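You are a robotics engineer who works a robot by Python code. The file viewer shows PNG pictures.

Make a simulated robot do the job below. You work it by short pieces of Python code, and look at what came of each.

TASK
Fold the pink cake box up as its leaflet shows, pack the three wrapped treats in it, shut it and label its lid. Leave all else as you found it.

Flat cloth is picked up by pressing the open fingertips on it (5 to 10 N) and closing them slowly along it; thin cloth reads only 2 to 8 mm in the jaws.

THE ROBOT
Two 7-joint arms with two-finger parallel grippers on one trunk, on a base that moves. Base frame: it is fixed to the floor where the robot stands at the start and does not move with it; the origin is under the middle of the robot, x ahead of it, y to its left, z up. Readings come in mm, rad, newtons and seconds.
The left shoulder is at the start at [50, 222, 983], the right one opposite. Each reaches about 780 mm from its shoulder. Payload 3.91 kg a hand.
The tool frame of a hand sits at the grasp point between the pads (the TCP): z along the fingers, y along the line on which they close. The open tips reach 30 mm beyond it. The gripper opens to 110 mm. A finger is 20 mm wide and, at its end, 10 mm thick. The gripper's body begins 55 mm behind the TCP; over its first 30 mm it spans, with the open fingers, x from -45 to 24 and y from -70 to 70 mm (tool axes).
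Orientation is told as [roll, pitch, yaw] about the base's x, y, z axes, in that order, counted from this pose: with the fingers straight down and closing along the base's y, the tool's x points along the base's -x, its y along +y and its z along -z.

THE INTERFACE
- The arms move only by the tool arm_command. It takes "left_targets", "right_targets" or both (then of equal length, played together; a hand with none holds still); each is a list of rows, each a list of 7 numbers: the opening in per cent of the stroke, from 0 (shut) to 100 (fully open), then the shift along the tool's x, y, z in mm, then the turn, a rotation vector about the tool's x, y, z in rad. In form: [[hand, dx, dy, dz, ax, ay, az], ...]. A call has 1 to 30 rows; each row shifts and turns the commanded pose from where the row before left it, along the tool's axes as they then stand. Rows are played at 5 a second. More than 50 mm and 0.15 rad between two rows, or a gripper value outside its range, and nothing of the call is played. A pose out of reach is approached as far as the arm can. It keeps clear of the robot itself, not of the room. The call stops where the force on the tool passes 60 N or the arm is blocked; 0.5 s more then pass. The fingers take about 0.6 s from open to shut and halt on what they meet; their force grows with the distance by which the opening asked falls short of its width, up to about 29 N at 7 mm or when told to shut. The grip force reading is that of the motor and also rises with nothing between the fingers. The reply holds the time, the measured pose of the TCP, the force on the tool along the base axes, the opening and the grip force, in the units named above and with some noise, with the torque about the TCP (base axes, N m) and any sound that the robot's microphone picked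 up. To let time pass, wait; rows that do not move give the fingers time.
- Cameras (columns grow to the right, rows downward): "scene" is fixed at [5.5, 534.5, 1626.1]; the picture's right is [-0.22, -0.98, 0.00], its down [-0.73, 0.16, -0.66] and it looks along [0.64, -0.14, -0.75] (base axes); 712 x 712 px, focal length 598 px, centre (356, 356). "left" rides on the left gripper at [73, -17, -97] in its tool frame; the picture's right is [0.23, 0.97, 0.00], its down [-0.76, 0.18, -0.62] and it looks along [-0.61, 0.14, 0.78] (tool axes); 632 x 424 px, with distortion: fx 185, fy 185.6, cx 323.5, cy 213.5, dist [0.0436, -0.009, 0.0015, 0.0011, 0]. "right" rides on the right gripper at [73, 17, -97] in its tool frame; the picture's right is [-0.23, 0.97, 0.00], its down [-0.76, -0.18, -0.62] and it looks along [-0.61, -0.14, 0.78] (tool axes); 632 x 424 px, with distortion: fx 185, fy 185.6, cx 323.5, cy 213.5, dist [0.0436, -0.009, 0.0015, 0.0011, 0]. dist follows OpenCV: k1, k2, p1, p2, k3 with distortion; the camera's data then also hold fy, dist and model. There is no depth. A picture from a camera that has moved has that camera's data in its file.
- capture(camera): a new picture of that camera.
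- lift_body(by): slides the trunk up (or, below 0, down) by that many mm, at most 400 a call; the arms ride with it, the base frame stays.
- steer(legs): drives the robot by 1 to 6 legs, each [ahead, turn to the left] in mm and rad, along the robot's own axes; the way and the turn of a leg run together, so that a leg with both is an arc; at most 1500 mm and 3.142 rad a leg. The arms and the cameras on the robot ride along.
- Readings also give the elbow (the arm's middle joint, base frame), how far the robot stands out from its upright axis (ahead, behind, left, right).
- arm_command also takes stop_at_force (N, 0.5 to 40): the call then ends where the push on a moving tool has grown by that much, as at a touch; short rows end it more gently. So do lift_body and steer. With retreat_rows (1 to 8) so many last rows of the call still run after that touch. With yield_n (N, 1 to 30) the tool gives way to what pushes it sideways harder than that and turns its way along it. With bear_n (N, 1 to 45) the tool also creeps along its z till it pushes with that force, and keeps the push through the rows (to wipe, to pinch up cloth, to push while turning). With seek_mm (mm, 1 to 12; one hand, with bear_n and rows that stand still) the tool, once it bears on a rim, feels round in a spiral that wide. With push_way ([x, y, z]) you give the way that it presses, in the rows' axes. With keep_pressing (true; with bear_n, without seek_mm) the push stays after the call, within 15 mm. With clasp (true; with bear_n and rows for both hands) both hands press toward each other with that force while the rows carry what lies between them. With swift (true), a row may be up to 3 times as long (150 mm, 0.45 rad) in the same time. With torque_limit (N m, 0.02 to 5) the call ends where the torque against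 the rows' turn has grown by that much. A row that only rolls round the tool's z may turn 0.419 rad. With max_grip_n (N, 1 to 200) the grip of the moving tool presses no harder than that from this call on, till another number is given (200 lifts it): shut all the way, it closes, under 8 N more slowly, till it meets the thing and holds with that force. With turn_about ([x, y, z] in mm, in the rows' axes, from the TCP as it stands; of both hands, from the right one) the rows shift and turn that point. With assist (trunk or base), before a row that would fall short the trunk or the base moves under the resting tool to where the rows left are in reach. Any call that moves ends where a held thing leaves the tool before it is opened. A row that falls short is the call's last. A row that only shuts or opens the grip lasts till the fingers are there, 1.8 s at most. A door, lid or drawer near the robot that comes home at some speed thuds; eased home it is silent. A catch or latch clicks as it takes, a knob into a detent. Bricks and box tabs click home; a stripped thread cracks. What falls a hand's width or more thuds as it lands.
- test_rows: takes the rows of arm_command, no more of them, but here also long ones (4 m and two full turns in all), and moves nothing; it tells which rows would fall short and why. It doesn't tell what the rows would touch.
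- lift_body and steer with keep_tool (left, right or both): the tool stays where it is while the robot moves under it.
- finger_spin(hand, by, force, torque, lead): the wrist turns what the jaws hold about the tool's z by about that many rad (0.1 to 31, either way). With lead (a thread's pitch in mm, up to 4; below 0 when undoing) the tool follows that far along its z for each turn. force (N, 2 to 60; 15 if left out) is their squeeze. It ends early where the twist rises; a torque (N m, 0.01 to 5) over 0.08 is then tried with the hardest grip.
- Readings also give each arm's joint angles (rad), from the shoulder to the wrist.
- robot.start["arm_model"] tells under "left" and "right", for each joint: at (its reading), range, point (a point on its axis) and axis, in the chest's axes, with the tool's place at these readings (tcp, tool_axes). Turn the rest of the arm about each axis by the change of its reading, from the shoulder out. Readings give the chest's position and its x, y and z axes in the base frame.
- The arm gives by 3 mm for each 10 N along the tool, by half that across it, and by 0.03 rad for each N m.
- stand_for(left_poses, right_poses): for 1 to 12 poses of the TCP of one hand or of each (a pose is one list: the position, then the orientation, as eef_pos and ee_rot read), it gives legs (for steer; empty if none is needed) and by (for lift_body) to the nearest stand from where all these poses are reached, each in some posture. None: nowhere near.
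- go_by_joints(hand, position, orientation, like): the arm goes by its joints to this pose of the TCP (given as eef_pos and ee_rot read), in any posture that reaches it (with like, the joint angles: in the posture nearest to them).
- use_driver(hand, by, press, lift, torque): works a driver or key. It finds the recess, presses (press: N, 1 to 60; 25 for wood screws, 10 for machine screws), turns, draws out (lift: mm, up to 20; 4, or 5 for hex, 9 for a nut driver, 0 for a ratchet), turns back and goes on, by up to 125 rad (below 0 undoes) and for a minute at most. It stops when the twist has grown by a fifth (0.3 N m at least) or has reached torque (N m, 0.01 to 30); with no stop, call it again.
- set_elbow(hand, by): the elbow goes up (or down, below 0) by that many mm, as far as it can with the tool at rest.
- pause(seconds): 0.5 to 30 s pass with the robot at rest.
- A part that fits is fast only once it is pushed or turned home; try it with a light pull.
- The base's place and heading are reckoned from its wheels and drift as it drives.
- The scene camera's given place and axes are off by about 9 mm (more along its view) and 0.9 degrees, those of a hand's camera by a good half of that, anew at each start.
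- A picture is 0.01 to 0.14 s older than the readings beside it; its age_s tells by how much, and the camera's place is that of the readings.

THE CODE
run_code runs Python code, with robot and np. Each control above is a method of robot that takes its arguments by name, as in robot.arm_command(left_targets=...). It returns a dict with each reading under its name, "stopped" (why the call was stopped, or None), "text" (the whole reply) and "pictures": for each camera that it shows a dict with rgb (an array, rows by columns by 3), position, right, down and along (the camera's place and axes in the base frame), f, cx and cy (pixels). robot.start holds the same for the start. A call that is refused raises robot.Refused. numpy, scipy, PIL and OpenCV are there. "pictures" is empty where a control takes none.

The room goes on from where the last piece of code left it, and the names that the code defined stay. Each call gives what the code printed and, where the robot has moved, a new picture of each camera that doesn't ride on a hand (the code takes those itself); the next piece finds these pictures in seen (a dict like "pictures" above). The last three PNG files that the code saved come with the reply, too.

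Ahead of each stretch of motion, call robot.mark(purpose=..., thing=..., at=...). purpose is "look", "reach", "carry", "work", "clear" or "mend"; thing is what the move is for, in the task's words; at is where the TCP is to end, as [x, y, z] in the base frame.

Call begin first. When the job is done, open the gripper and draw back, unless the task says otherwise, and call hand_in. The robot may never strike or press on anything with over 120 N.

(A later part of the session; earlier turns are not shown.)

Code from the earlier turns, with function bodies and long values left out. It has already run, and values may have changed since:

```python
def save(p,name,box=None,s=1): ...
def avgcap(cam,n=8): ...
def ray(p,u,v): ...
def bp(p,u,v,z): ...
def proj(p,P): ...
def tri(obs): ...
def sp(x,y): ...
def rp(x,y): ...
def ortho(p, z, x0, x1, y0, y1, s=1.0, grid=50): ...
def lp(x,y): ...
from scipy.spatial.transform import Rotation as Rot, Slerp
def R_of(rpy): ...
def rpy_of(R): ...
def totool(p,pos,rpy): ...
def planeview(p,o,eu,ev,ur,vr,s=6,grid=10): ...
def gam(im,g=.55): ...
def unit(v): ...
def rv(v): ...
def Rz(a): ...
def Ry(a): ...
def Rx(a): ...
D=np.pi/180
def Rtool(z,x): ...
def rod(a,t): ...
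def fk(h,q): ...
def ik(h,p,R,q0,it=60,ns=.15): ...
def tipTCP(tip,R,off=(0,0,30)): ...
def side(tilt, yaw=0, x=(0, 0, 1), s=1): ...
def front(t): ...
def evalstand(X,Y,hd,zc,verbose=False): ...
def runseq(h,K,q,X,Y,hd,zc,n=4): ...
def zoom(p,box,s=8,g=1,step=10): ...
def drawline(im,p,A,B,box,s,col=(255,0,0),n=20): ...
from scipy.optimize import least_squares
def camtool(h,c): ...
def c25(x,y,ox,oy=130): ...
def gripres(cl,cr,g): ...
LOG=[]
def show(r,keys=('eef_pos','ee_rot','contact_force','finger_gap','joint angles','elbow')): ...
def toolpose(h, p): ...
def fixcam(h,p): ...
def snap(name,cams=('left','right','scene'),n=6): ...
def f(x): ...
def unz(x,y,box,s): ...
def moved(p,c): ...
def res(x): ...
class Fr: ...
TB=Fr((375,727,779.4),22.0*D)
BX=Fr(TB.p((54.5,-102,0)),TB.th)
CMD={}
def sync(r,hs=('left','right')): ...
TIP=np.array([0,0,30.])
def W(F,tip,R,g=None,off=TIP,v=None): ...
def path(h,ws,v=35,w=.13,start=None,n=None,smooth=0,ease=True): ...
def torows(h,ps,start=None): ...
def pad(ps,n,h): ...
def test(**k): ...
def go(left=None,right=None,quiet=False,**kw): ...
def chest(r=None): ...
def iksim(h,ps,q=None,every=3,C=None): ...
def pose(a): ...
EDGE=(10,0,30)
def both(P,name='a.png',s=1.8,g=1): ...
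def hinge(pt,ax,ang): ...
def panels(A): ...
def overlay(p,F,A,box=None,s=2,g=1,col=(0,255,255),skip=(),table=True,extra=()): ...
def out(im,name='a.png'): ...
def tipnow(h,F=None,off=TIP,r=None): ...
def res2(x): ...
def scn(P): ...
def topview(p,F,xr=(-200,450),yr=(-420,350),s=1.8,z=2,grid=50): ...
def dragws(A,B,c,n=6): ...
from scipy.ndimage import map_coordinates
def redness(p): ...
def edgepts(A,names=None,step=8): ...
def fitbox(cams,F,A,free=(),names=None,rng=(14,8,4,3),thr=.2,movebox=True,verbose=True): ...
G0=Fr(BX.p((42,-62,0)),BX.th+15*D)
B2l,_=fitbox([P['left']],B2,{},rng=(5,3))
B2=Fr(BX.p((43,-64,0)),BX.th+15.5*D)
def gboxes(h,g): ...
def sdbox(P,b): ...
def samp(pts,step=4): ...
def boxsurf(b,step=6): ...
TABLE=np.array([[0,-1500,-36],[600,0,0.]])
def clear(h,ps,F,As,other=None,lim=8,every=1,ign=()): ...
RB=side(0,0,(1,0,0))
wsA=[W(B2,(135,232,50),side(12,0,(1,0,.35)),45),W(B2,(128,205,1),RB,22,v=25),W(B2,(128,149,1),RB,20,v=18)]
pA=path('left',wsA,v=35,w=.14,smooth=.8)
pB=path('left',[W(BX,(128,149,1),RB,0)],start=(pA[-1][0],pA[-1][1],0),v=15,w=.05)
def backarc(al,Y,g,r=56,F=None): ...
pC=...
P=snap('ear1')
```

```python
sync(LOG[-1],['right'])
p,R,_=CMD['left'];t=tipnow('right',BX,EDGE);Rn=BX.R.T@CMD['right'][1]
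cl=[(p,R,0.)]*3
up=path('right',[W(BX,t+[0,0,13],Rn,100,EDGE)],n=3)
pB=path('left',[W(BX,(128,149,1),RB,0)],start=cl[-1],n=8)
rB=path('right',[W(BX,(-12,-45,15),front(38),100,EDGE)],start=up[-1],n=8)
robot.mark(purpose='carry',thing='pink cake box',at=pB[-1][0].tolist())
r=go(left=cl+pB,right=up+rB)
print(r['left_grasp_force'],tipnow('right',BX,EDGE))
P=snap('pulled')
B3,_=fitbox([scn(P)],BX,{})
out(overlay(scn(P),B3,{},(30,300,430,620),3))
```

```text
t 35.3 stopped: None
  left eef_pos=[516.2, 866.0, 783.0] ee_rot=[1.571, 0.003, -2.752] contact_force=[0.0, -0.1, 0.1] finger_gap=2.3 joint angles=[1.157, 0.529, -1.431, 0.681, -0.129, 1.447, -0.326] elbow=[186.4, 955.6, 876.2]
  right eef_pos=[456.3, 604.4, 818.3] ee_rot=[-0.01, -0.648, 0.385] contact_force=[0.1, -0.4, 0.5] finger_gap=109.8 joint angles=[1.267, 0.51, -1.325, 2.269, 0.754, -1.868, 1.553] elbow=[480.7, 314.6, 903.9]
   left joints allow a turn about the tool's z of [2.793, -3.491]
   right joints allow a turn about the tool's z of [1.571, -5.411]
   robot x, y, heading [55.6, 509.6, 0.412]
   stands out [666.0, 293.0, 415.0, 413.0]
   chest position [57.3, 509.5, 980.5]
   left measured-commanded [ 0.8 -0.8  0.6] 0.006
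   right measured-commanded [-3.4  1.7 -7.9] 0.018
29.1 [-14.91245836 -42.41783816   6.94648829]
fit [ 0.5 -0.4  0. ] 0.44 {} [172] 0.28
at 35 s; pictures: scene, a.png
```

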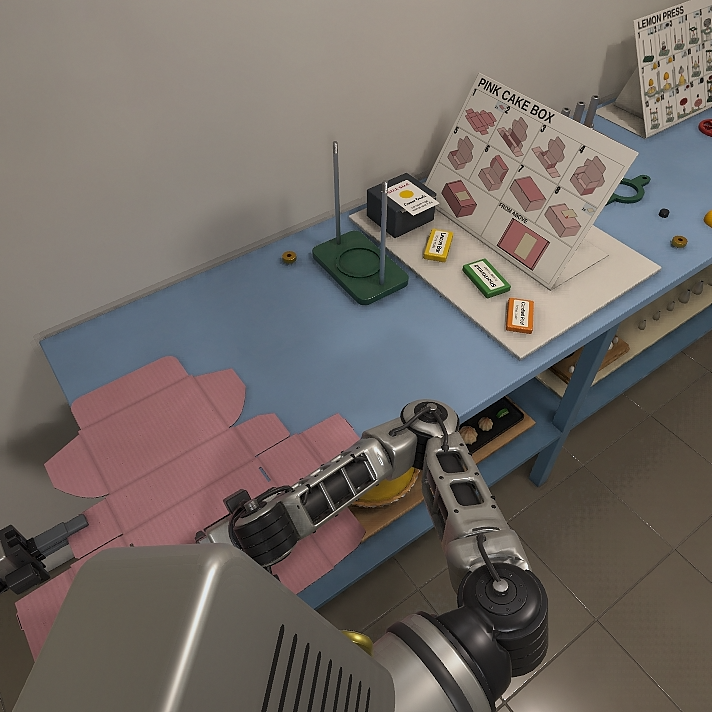

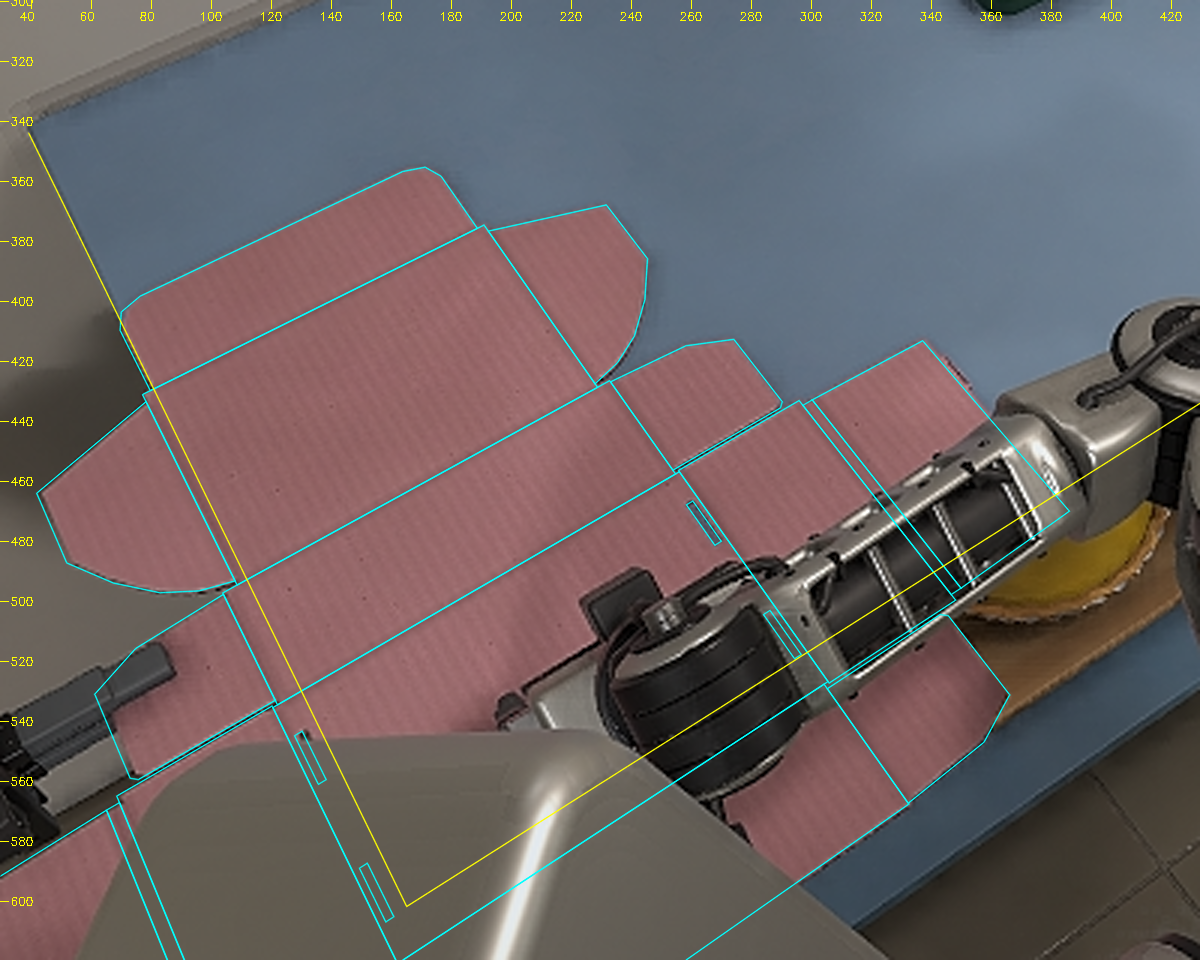

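```python
BX=Fr(BX.p((.5,-.4,0)),BX.th+.3*D)
sync(LOG[-1],['right'])
rH=path('right',[W(BX,(-12,-44,-5),front(38),100,EDGE)],n=3)
def angB(ps,r=56):
    o=[]
    for p,R,g in ps:
        t=BX.inv(p+R@np.array([-10,-g*.55,30]));o.append(max(0,np.degrees(np.arctan2(t[2]-1,t[0]-76))+1))
    return o
p,R,_=CMD['left']
pC=[(p,R,8.)]*2+path('left',[backarc(0,125,12),backarc(0,108,12),backarc(12,106,14)]+[backarc(a,107-min(a,40)/4,14+a/8) for a in range(22,113,10)],start=(p,R,8.),v=18,w=.12,smooth=.4)
al=angB(pC);print(len(pC),np.round(al))
clear('left',pC,BX,[{'B':a} for a in al],other=rH,lim=5,every=2)
clear('right',rH[-1:],BX,{'B':113},lim=40,ign=('base','F'))
```

```text
20 [  0.   0.   0.   0.   1.   7.  13.  20.  27.  34.  40.  47.  54.  61.  67.  74.  81.  89. 103. 112.]
0 [128. 149.   1.] {'f+:eBL': 3.4, 'f-:eBL': 3.4}
2 [133. 141.   3.] {'f-:eBL': 2.3}
4 [142. 110.   7.] {'f-:B': -0.0, 'f-:lid': 2.9, 'f-:eBL': -0.0, 'f-:dL': 4.1}
6 [138. 105.  23.] {'f-:B': -0.0, 'f-:lid': 0.2, 'f-:eBL': -0.0, 'f-:dL': 2.8, 'f-:table': 4.8, 'rail:eBL': 2.3}
8 [131. 100.  38.] {'f-:B': -0.0, 'f-:lid': 0.2, 'f-:eBL': -0.0, 'f-:dL': 2.9, 'rail:eBL': -2.7}
10 [120.  97.  51.] {'f-:B': -0.0, 'f-:lid': 0.2, 'f-:eBL': -0.0, 'f-:dL': 2.8, 'rail:eBL': -5.6}
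12 [106.  97.  60.] {'f-:B': -0.0, 'f-:lid': 0.2, 'f-:eBL': -0.0, 'f-:dL': 2.8, 'rail:eBL': -6.0}
14 [91. 97. 66.] {'f-:B': -0.0, 'f-:lid': 0.2, 'f-:eBL': -0.0, 'f-:dL': 2.9, 'rail:eBL': -6.0}
16 [74. 97. 68.] {'f-:B': -0.0, 'f-:lid': 0.2, 'f-:eBL': -0.0, 'f-:dL': 2.8, 'rail:eBL': -6.0}
18 [49. 97. 65.] {'f-:B': -0.0, 'f-:lid': 4.8, 'f-:eBL': -0.7, 'rail:eBL': -6.0}
19 [41. 97. 63.] {'f-:B': 0.0, 'f-:eBL': -1.1, 'rail:eBL': -6.0}
0 [ -4. -44.   1.] {'f+:table': -5.0, 'f-:oR': 6.7, 'f-:table': -5.0}
at 35 s; pictures: none, as the robot has not moved
```

```python
ws=[backarc(0,125,12),backarc(0,109,12),backarc(12,107,14)]+[backarc(a,105.5,14+a/8) for a in range(22,113,10)]
for w_ in ws[-3:]: w_['v']=8
pC=[(p,R,8.)]*2+path('left',ws,start=(p,R,8.),v=18,w=.12,smooth=.4)
robot.mark(purpose='work',thing='pink cake box',at=pC[-1][0].tolist())
r=go(left=pC,right=rH)
print(r['left_ft_torque'])
P=snap('back112')
def view(P,F,A,sb=(30,300,430,620),g=1):
    out(np.vstack([overlay(P['left'],F,A,(0,0,632,300),2.2,g,table=False),overlay(P['right'],F,A,(0,0,632,300),2.2,g,table=False)]),'a.png');out(overlay(scn(P),F,A,sb,3,table=False),'b.png')
view(P,BX,{'B':112})
```

```text
t 40.1 stopped: None
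  left eef_pos=[451.6, 798.3, 845.7] ee_rot=[-1.481, 1.565, 0.492] contact_force=[0.4, 8.3, -1.3] finger_gap=31.7 joint angles=[0.972, 0.859, -1.131, 1.504, -0.339, 1.011, -1.646] elbow=[91.3, 999.6, 869.2]
  right eef_pos=[461.4, 601.6, 813.2] ee_rot=[0.0, -0.671, 0.392] contact_force=[-3.0, -3.6, 10.0] finger_gap=109.8 joint angles=[1.264, 0.538, -1.354, 2.283, 0.717, -1.826, 1.552] elbow=[481.3, 304.4, 903.8]
   left joints allow a turn about the tool's z of [1.745, -5.411]
   right joints allow a turn about the tool's z of [1.745, -5.411]
   robot x, y, heading [55.6, 509.6, 0.412]
   stands out [533.0, 293.0, 506.0, 420.0]
   chest position [56.4, 511.2, 979.9]
   left measured-commanded [1.1 4.9 1. ] 0.014
   right measured-commanded [ 1.2 -1.8  7. ] 0.008
[0.09, -0.02, 0.23]
at 40 s; pictures: scene, a.png, b.png
```

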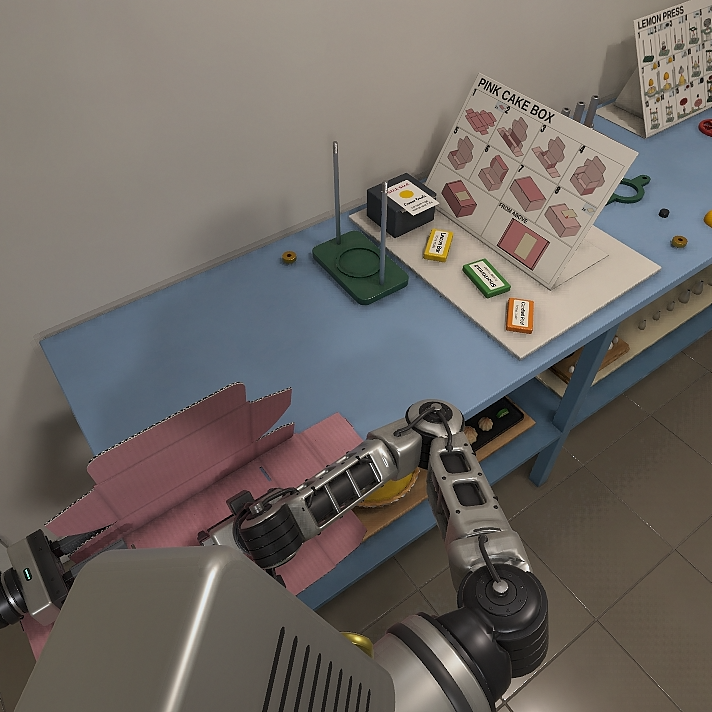

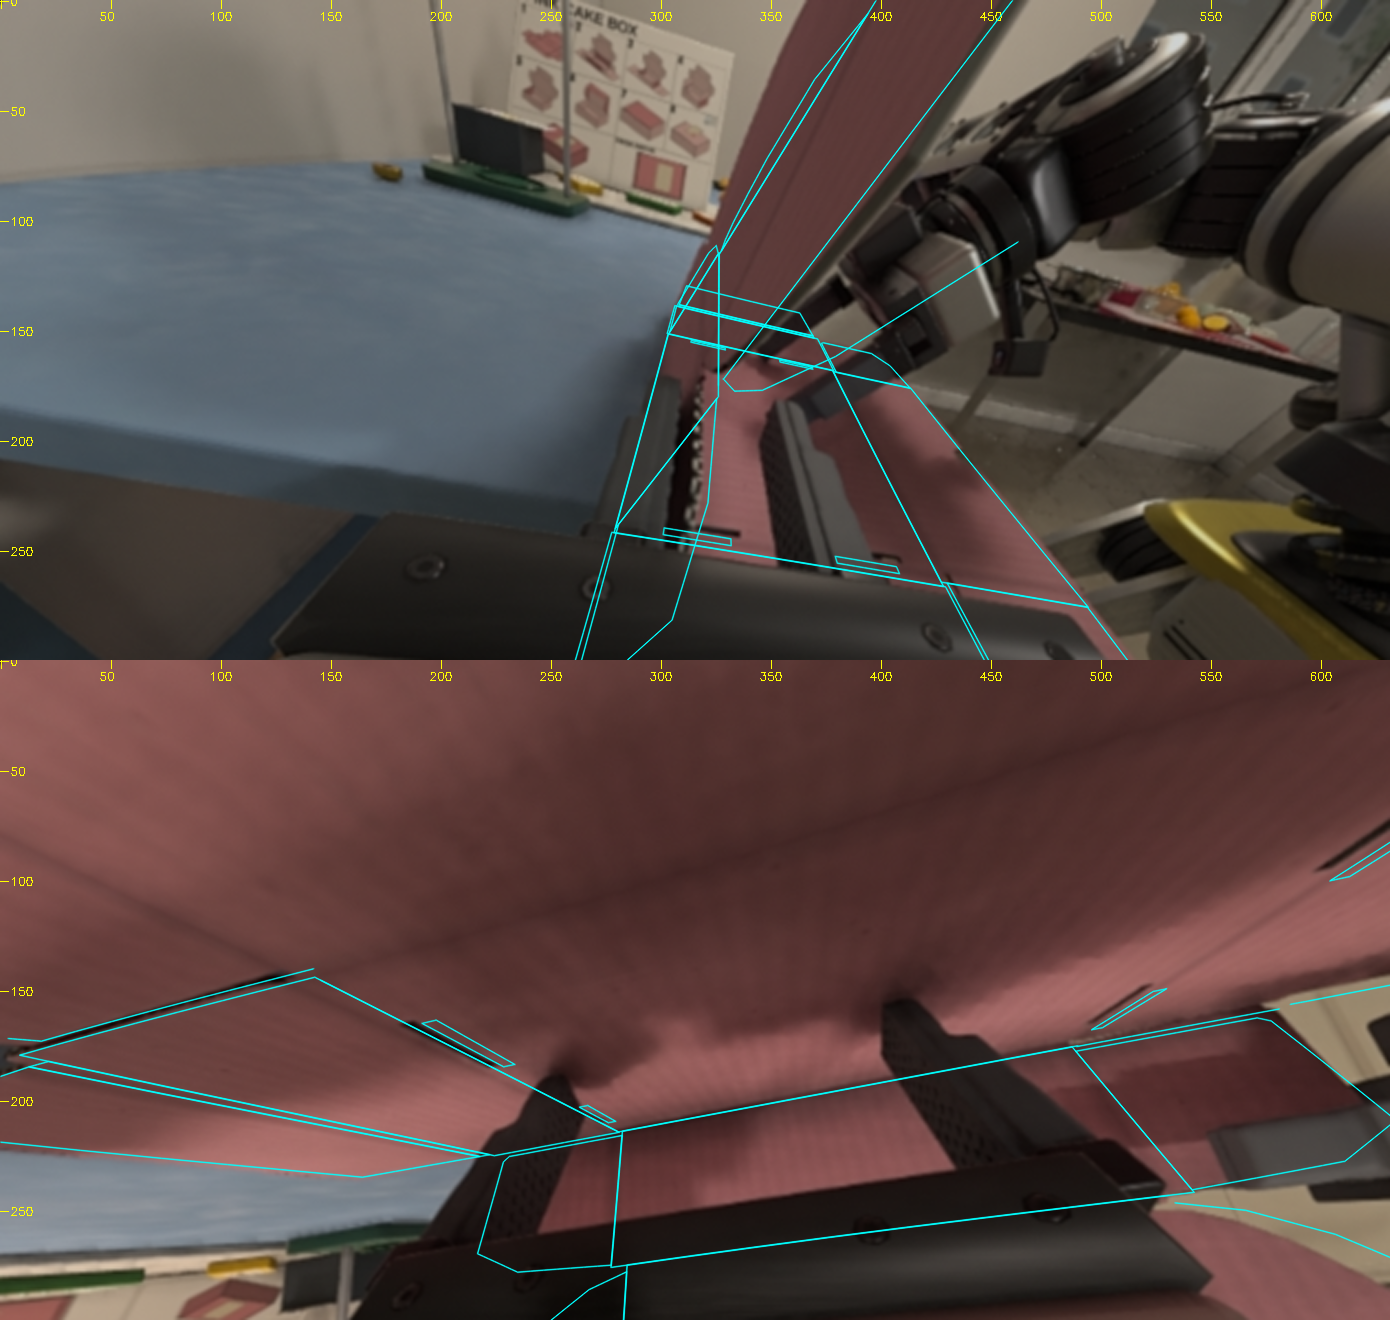

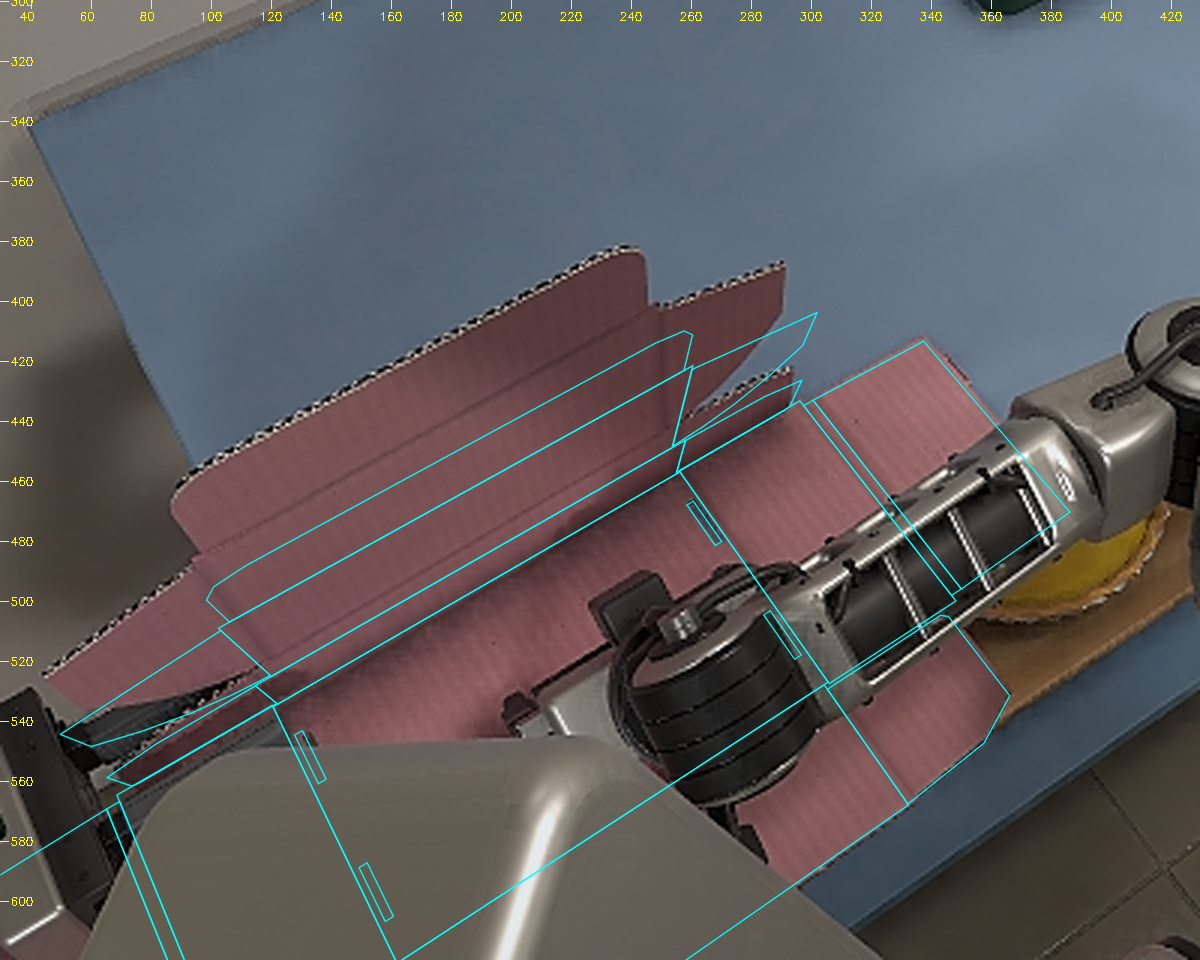

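```python
B4,A4=fitbox([scn(P)],BX,{'B':104},free=('B','lid'))
def outer(X,Y,Z,g,R=None,F=None): return W(F or BX,(X,Y,Z),side(0) if R is None else R,g,(0,-g*.55,30))
ws=[outer(66,120,64,32),outer(92,135,60,50),outer(104,160,58,60)]
pD=path('left',ws,v=14,smooth=.5)
robot.mark(purpose='work',thing='pink cake box',at=pD[-1][0].tolist())
r=go(left=pD)
P=snap('backrel')
B4,A4=fitbox([scn(P)],B4,{'B':80},free=('B','lid'),rng=(25,14,8,4,3))
view(P,B4,A4)
```

```text
fit [-1.9 -2.2  0. ] 0.92 {'B': np.float64(113.5), 'lid': np.float64(-13.4)} [101] 0.22
t 42.1 stopped: None
  left eef_pos=[457.6, 856.1, 840.8] ee_rot=[-0.686, 1.566, 1.275] contact_force=[1.7, 0.4, -0.1] finger_gap=66.2 joint angles=[1.016, 0.831, -1.133, 1.257, -0.316, 1.232, -1.681] elbow=[102.5, 997.0, 875.7]
  right eef_pos=[461.4, 602.2, 812.5] ee_rot=[0.0, -0.671, 0.394] contact_force=[-2.7, -0.1, 10.4] finger_gap=109.7 joint angles=[1.26, 0.538, -1.361, 2.279, 0.707, -1.82, 1.553] elbow=[481.5, 306.8, 903.8]
   left joints allow a turn about the tool's z of [1.571, -5.236]
   robot x, y, heading [55.6, 509.6, 0.412]
   stands out [564.0, 293.0, 498.0, 419.0]
   chest position [56.6, 510.3, 982.5]
   left measured-commanded [-0.3  0.7  1.4] 0.005
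fit [-4.  -1.7  0. ] 2.2 {'B': np.float64(55.3), 'lid': np.float64(-4.9)} [163] 0.3
at 42 s; pictures: scene, a.png, b.png
```

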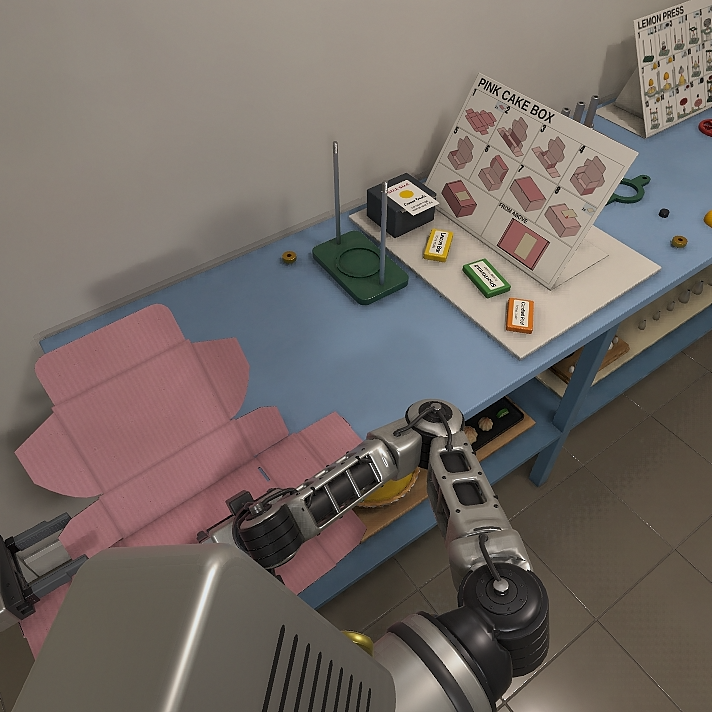

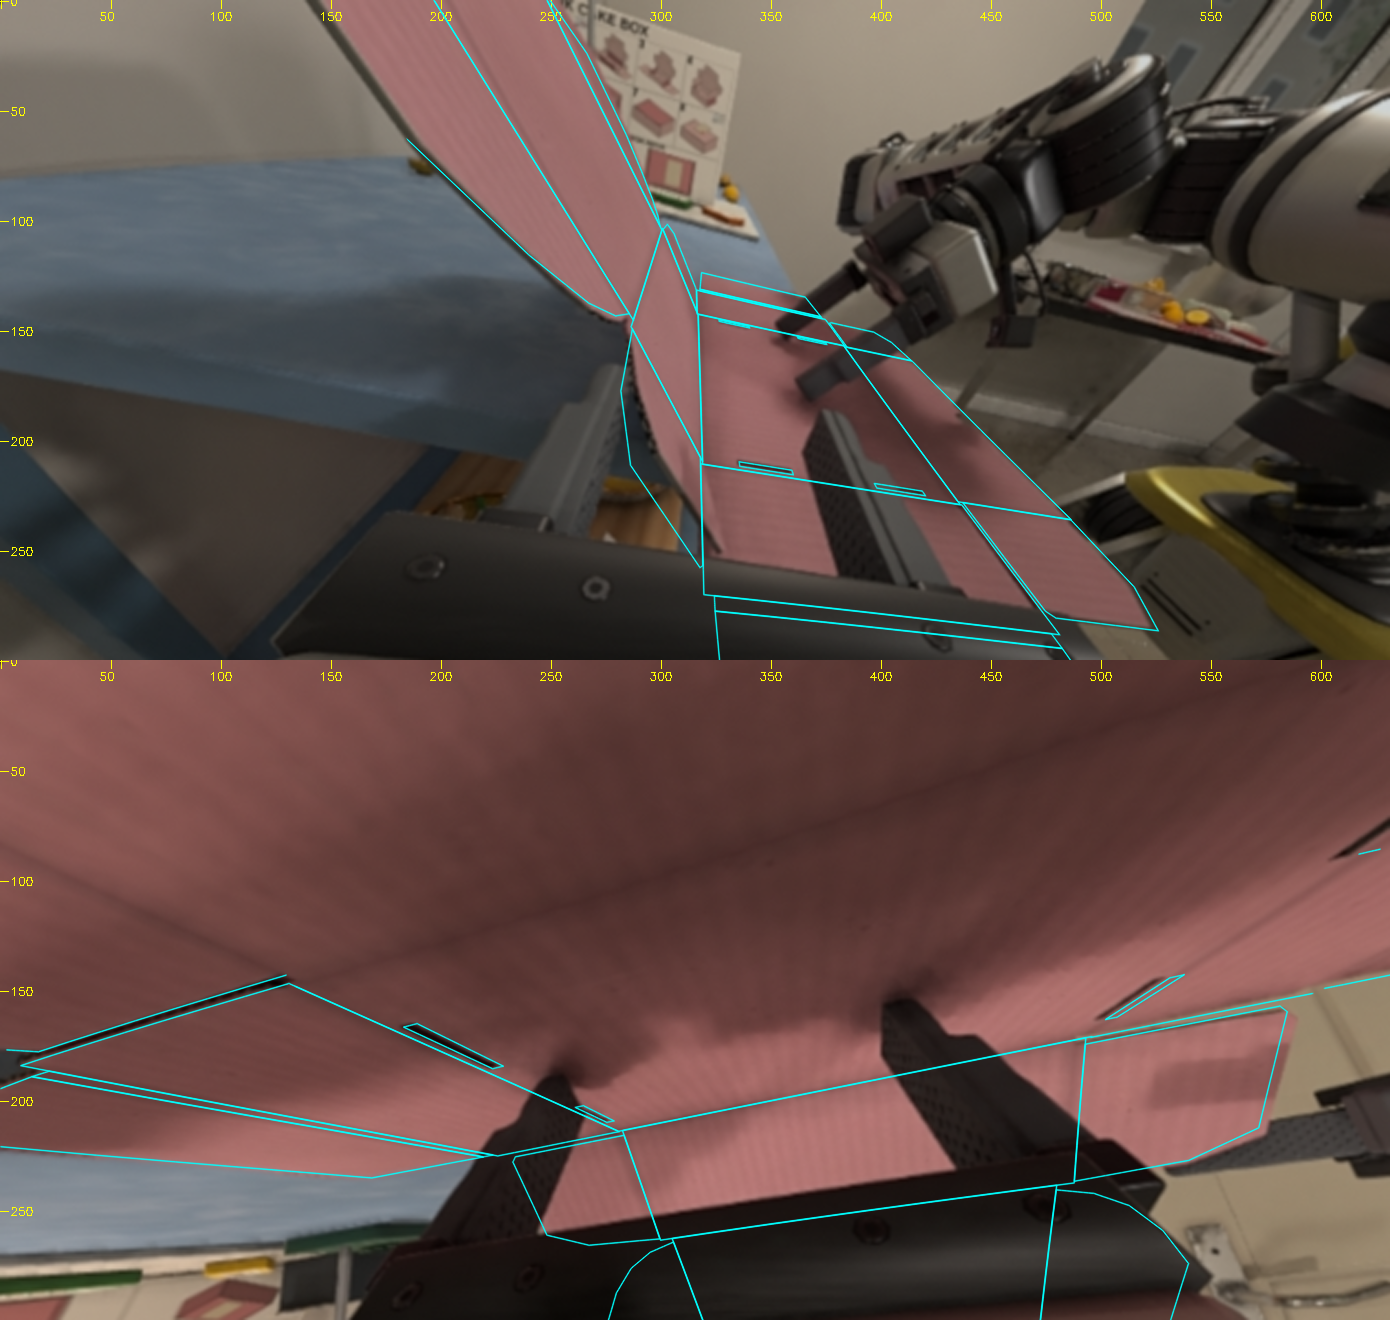

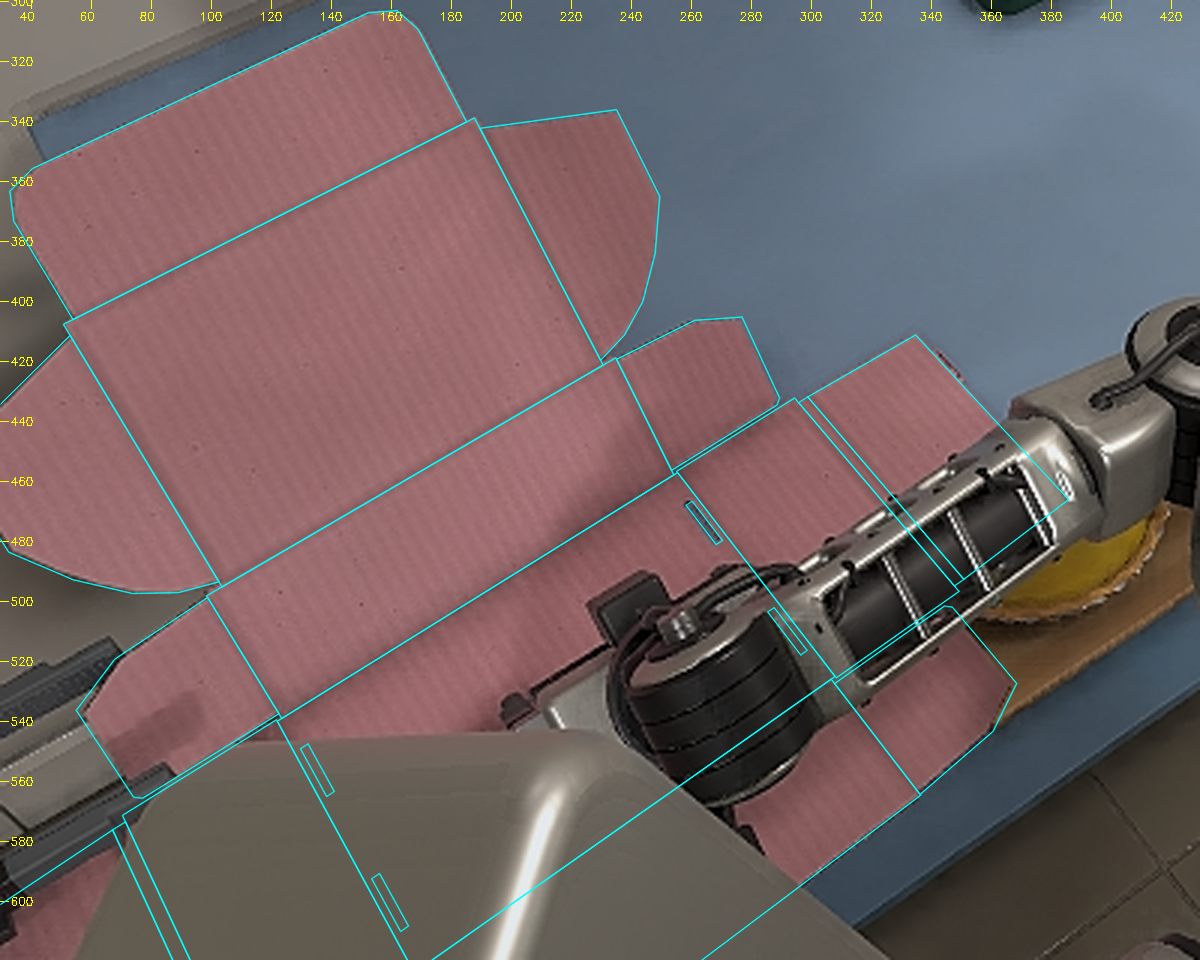

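```python
r=robot.pause(seconds=2);print(r['text'])
P=snap('backrel2')
B4,A4=fitbox([scn(P),P['right']],B4,A4,free=('B','lid','eBL','eBR'),rng=(6,4,3))
out(np.hstack([zoom(P['left'],(230,120,370,270),5,.7),zoom(P['right'],(470,130,632,280),5,.7)]))
```

```text
t: 44.1
left_eef_pos: [457.6, 856.2, 840.9]
left_ee_rot: [-1.369, 1.566, 0.594]
left_contact_force: [0.5, 0.1, 0.3]
left_mean force: [0.54, 0.48, -0.27]
left_ft_torque: [0.0, 0.0, 0.03]
left_finger_gap: 66.2
left_grasp_force: 0.5
left_joint angles: [1.014, 0.831, -1.131, 1.257, -0.316, 1.232, -1.682]
left_elbow: [102.5, 997.0, 875.7]
right_eef_pos: [461.4, 602.2, 812.5]
right_ee_rot: [0.0, -0.671, 0.394]
right_contact_force: [-2.1, -0.2, 10.7]
right_mean force: [-2.23, -0.45, 10.23]
right_ft_torque: [-0.13, -0.08, 0.03]
right_finger_gap: 109.7
right_grasp_force: 0.1
right_joint angles: [1.26, 0.538, -1.361, 2.279, 0.707, -1.82, 1.553]
right_elbow: [481.5, 306.8, 903.8]
trunk travel left (down, up): [-223.0, 259.0]
robot x, y, heading: [55.6, 509.6, 0.412]
stands out: [564.0, 293.0, 498.0, 419.0]
chest position: [56.6, 510.3, 982.5]
chest axes: [[0.9161, 0.4011, 0.0008], [-0.4011, 0.9161, -0.0002], [-0.0008, -0.0001, 1.0]]
fit [-4.2 -1.5  0. ] 2.04 {'B': np.float64(56.4), 'lid': np.float64(-7.4), 'eBL': np.float64(2.9), 'eBR': np.float64(-5.2)} [164, 35] 0.33
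at 44 s; pictures: scene, a.png
```

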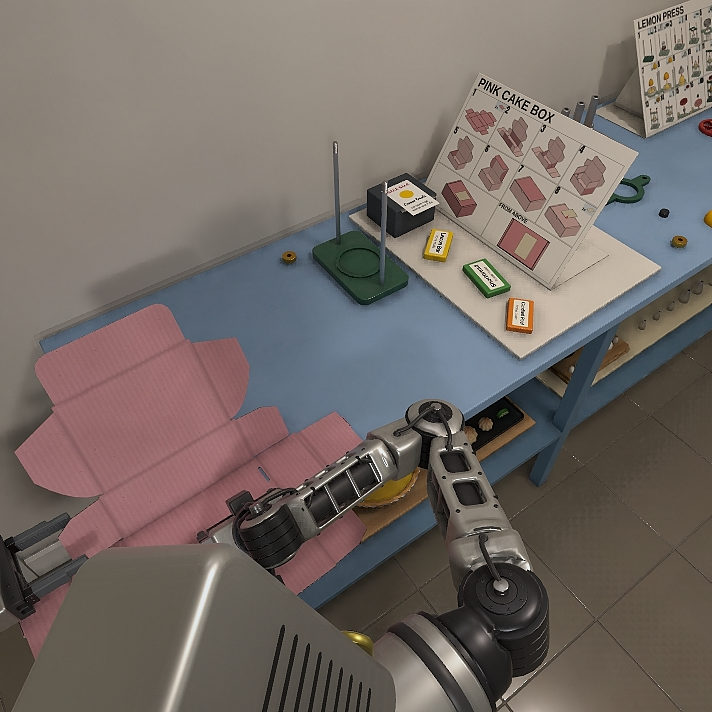

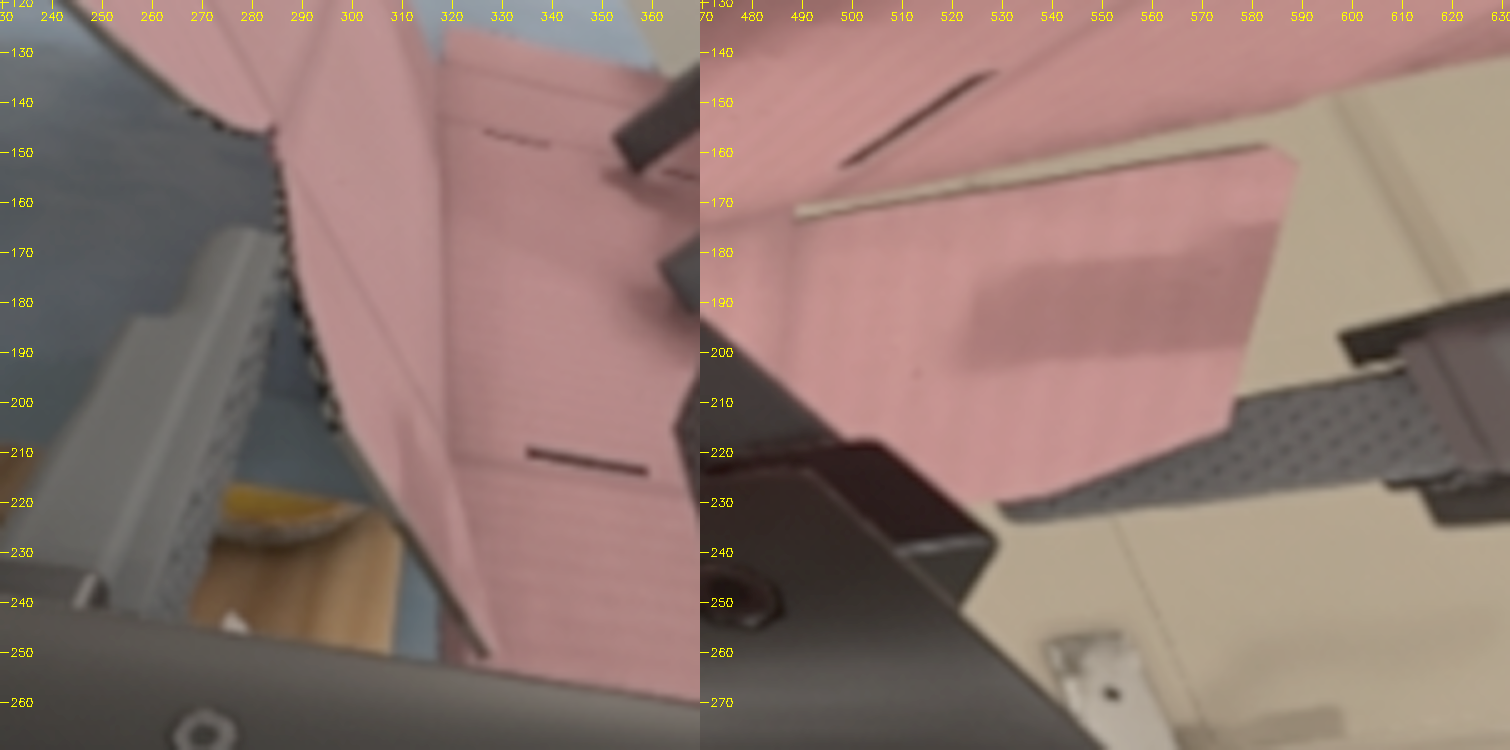

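```python
BF=Fr(B4.o,B4.th)
S10=side(10)
def bpush(al,g=42,Y=105,r=None,F=None):
    a=al*D
    if al<=80: rr=r or 64;X=76+rr*np.cos(a)+1;zc=rr*np.sin(a)-9
    elif al<100: X=76+60*np.cos(a)+1;zc=60
    else: rr=r or 59;X=76+rr*np.cos(a)+1;zc=rr*np.sin(a)+11
    return outer(X,Y,zc,g,S10,F or BF)
ws=[outer(124,152,40,55,side(6),BF),bpush(36,55,125),bpush(36,52,106)]+[bpush(a,max(38,52-(a-36)/2)) for a in(50,65,80,90,105,120,135,147)]
for w_ in ws[3:]: w_['v']=12
pE=path('left',ws,v=18,smooth=.4);print(len(pE))
def angB2(p,R,g):
    t=BF.inv(p+R@np.array([0,-g*.55,30]));return max(45,*[np.degrees(np.arctan2(t[2]+dz-1,t[0]-77)) for dz in(-10,10)])
al=[angB2(*a) for a in pE];print(np.round(al))
As=[{'B':a,'lid':min(-5,(128-a)*1.7),'eBL':4} for a in al]
clear('left',pE,BF,As,other=[CMD['right']],lim=5,every=1)
test(left=pE)
```

```text
15
[ 55.  45.  45.  45.  45.  55.  67.  78.  87.  98. 108. 119. 130. 141. 147.]
0 [ 86. 156.  50.] {'f-:eBL': 2.8}
1 [ 95. 146.  38.] {'f-:eBL': 2.5, 'rail:iL': 1.1, 'body:iL': 2.9}
2 [ 98. 130.  31.] {'rail:iL': -1.7, 'body:iL': 0.5}
3 [100. 114.  29.] {'rail:rL': 2.2, 'rail:iL': -2.6, 'body:iL': -0.3}
4 [ 97. 106.  34.] {'f-:B': 1.1, 'f-:eBL': -1.1, 'rail:eBL': 1.7, 'rail:oL': 3.1, 'rail:rL': 2.7, 'rail:iL': 3.4}
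5 [ 90. 105.  43.] {'f-:B': -0.5, 'f-:eBL': -2.1, 'rail:eBL': 1.7}
6 [ 80. 105.  50.] {'f-:B': -0.3, 'f-:eBL': -0.7, 'rail:eBL': 2.0}
7 [ 69. 105.  53.] {'f-:B': -0.1, 'f-:eBL': -0.1, 'rail:eBL': 2.2}
8 [ 59. 105.  58.] {'f-:B': -0.0, 'f-:eBL': 0.0, 'rail:eBL': 3.0}
9 [ 49. 105.  64.] {'f-:B': 0.3, 'f-:lid': 3.9, 'f-:eBL': 0.3, 'rail:eBL': 4.2}
10 [ 38. 105.  67.] {'f-:B': 0.1, 'f-:eBL': 0.4}
11 [ 28. 105.  62.] {'f-:B': 0.1, 'f-:eBL': 0.6}
12 [ 18. 105.  56.] {'f-:B': 0.2, 'f-:eBL': 0.7}
13 [ 10. 105.  48.] {'f-:B': 0.2, 'f-:eBL': 0.9}
14 [  7. 105.  43.] {'f-:B': -0.0, 'f-:eBL': 0.8}
test: every row is in reach
at 44 s; pictures: scene
```

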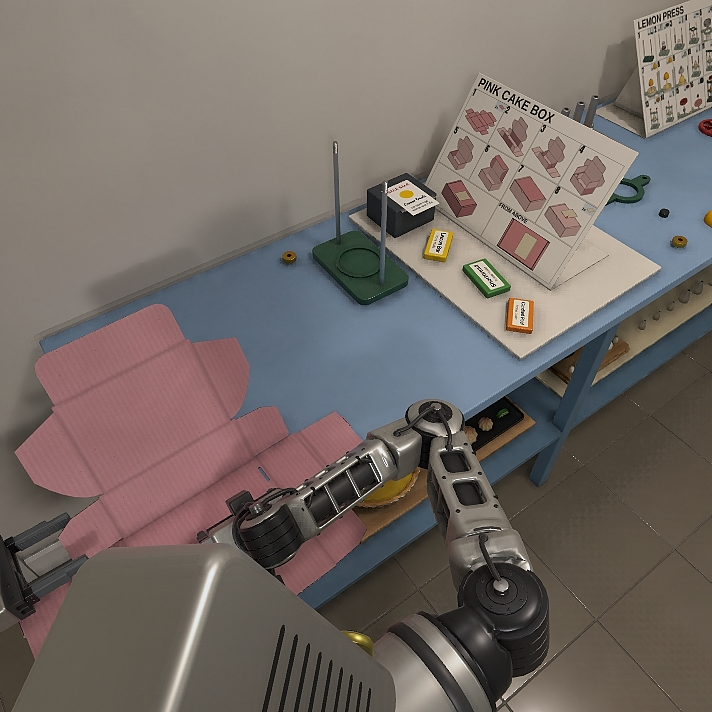

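```python
def gboxes(h,g):
    w=g*.55;sy=-1 if h=='left' else 1;B={}
    for n,s in(('f+',1),('f-',-1)):
        for k,(x,t,z0,z1) in enumerate([(10,10,2,30),(10,14.5,-44,2),(13,16,-55,-44)]):
            ys=sorted([s*w,s*(w+t)]);B[n+str(k)]=np.array([[-x,ys[0],z0],[x,ys[1],z1]])
    B['rail']=np.array([[-24,-57,-70],[24,57,-55.]]);B['body']=np.array([[-24,-60,-105],[24,60,-70.]]);B['bump']=np.array([[-45,-22,-105],[-24,22,-55.]])
    B['cam']=np.array([[58,sy*19-19,-125],[98,sy*19+19,-85.]]);B['brk']=np.array([[24,sy*12-12,-135],[70,sy*12+12,-108.]]);B['neck']=np.array([[-42,-42,-150],[42,42,-105.]]);B['wrist']=np.array([[-50,-50,-240],[50,50,-150.]])
    return B
def back2(al,Y,g,roll,r=56):
    a=al*D;return W(BF,(76+r*np.cos(a)+np.sin(a),Y,1+r*np.sin(a)-np.cos(a)),side(0,0,(np.cos(roll*D),0,np.sin(roll*D))),g,(-10,-g*.55,30))
ws=[back2(44,155,45,62),back2(38,135,38,46),back2(38,107,34,42),back2(55,106,32,55),back2(72,106,32,72),back2(90,106,34,88)]+[bpush(a,38,105) for a in(105,120,135,147)]
for w_ in ws[-4:]: w_['v']=11
pE=path('left',ws,v=20,w=.14,smooth=.4);print(len(pE))
def angB2(p,R,g):
    ts=[BF.inv(p+R@np.array([x,-g*.55,30])) for x in(-10,10)];return max(46,*[np.degrees(np.arctan2(t[2]-1,t[0]-76))+1 for t in ts])
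al=[angB2(*a) for a in pE];print(np.round(al))
clear('left',pE,BF,[{'B':a,'lid':min(-5,(128-a)*1.7),'eBL':4} for a in al],other=[CMD['right']],lim=3,every=1,ign=('B',))
```

```text
20
[ 60.  56.  53.  49.  46.  46.  46.  46.  52.  60.  68.  76.  84.  93. 102. 111. 121. 132. 142. 147.]
8 [104. 106.  63.] {'f-:lid': 0.6, 'f-:eBL': 0.3}
9 [ 95. 106.  66.] {'f-:lid': 0.7, 'f-:eBL': 0.2}
10 [ 86. 106.  68.] {'f-:lid': 0.6, 'f-:eBL': 0.2}
11 [ 76. 106.  69.] {'f-:lid': 0.7, 'f-:eBL': 0.1}
12 [ 65. 106.  68.] {'f-:lid': 0.9, 'f-:eBL': -0.0}
13 [ 55. 106.  68.] {'f-:lid': 1.7, 'f-:eBL': 0.2}
14 [ 45. 105.  68.] {'f-:eBL': 0.3}
15 [ 35. 105.  66.] {'f-:eBL': 0.5}
16 [ 26. 105.  61.] {'f-:eBL': 0.7}
17 [ 17. 105.  55.] {'f-:eBL': 0.9}
18 [ 10. 105.  47.] {'f-:eBL': 1.1}
19 [  7. 105.  43.] {'f-:eBL': 1.2}
at 44 s; pictures: none, as the robot has not moved
```

```python
p,R,g=CMD['right'];rH=[(p+[0,0,-1.5*k],R,g) for k in(1,2,3)]
robot.mark(purpose='work',thing='pink cake box',at=pE[-1][0].tolist())
r=go(left=pE,right=rH)
def fb(h,F=None,r=None):
    r=r or LOG[-1];F=F or BF;return np.round(np.array(r[h+'_contact_force'])@F.R,1),np.round(np.array(r[h+'_ft_torque'])@F.R,2)
print(fb('left'),fb('right'))
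P=snap('back145')
view(P,BF,{'B':143,'lid':-25})
```

```text
t 48.5 stopped: None
  left eef_pos=[414.4, 776.6, 837.9] ee_rot=[-0.175, 1.411, 1.837] contact_force=[8.5, 2.5, 10.9] finger_gap=42.4 joint angles=[1.012, 1.011, -1.223, 1.773, -0.457, 0.815, -1.548] elbow=[57.8, 1018.0, 892.2]
  right eef_pos=[461.2, 602.0, 812.1] ee_rot=[0.0, -0.686, 0.395] contact_force=[-3.2, -0.7, 19.1] finger_gap=109.7 joint angles=[1.26, 0.536, -1.363, 2.286, 0.693, -1.826, 1.555] elbow=[478.9, 301.9, 905.6]
   left joints allow a turn about the tool's z of [1.92, -5.236]
   right joints allow a turn about the tool's z of [1.745, -5.411]
   robot x, y, heading [55.7, 509.6, 0.412]
   stands out [489.0, 293.0, 533.0, 419.0]
   chest position [56.8, 509.4, 980.5]
   left measured-commanded [2.7 1.6 8.2] 0.035
   right measured-commanded [ 1.  -1.4 10.4] 0.023
(array([ 8.8, -1.2, 10.9]), array([-0.3 , -0.4 ,  0.21])) (array([-3.2,  0.7, 19.1]), array([-0.24, -0.29,  0.06]))
at 49 s; pictures: scene, a.png, b.png
```

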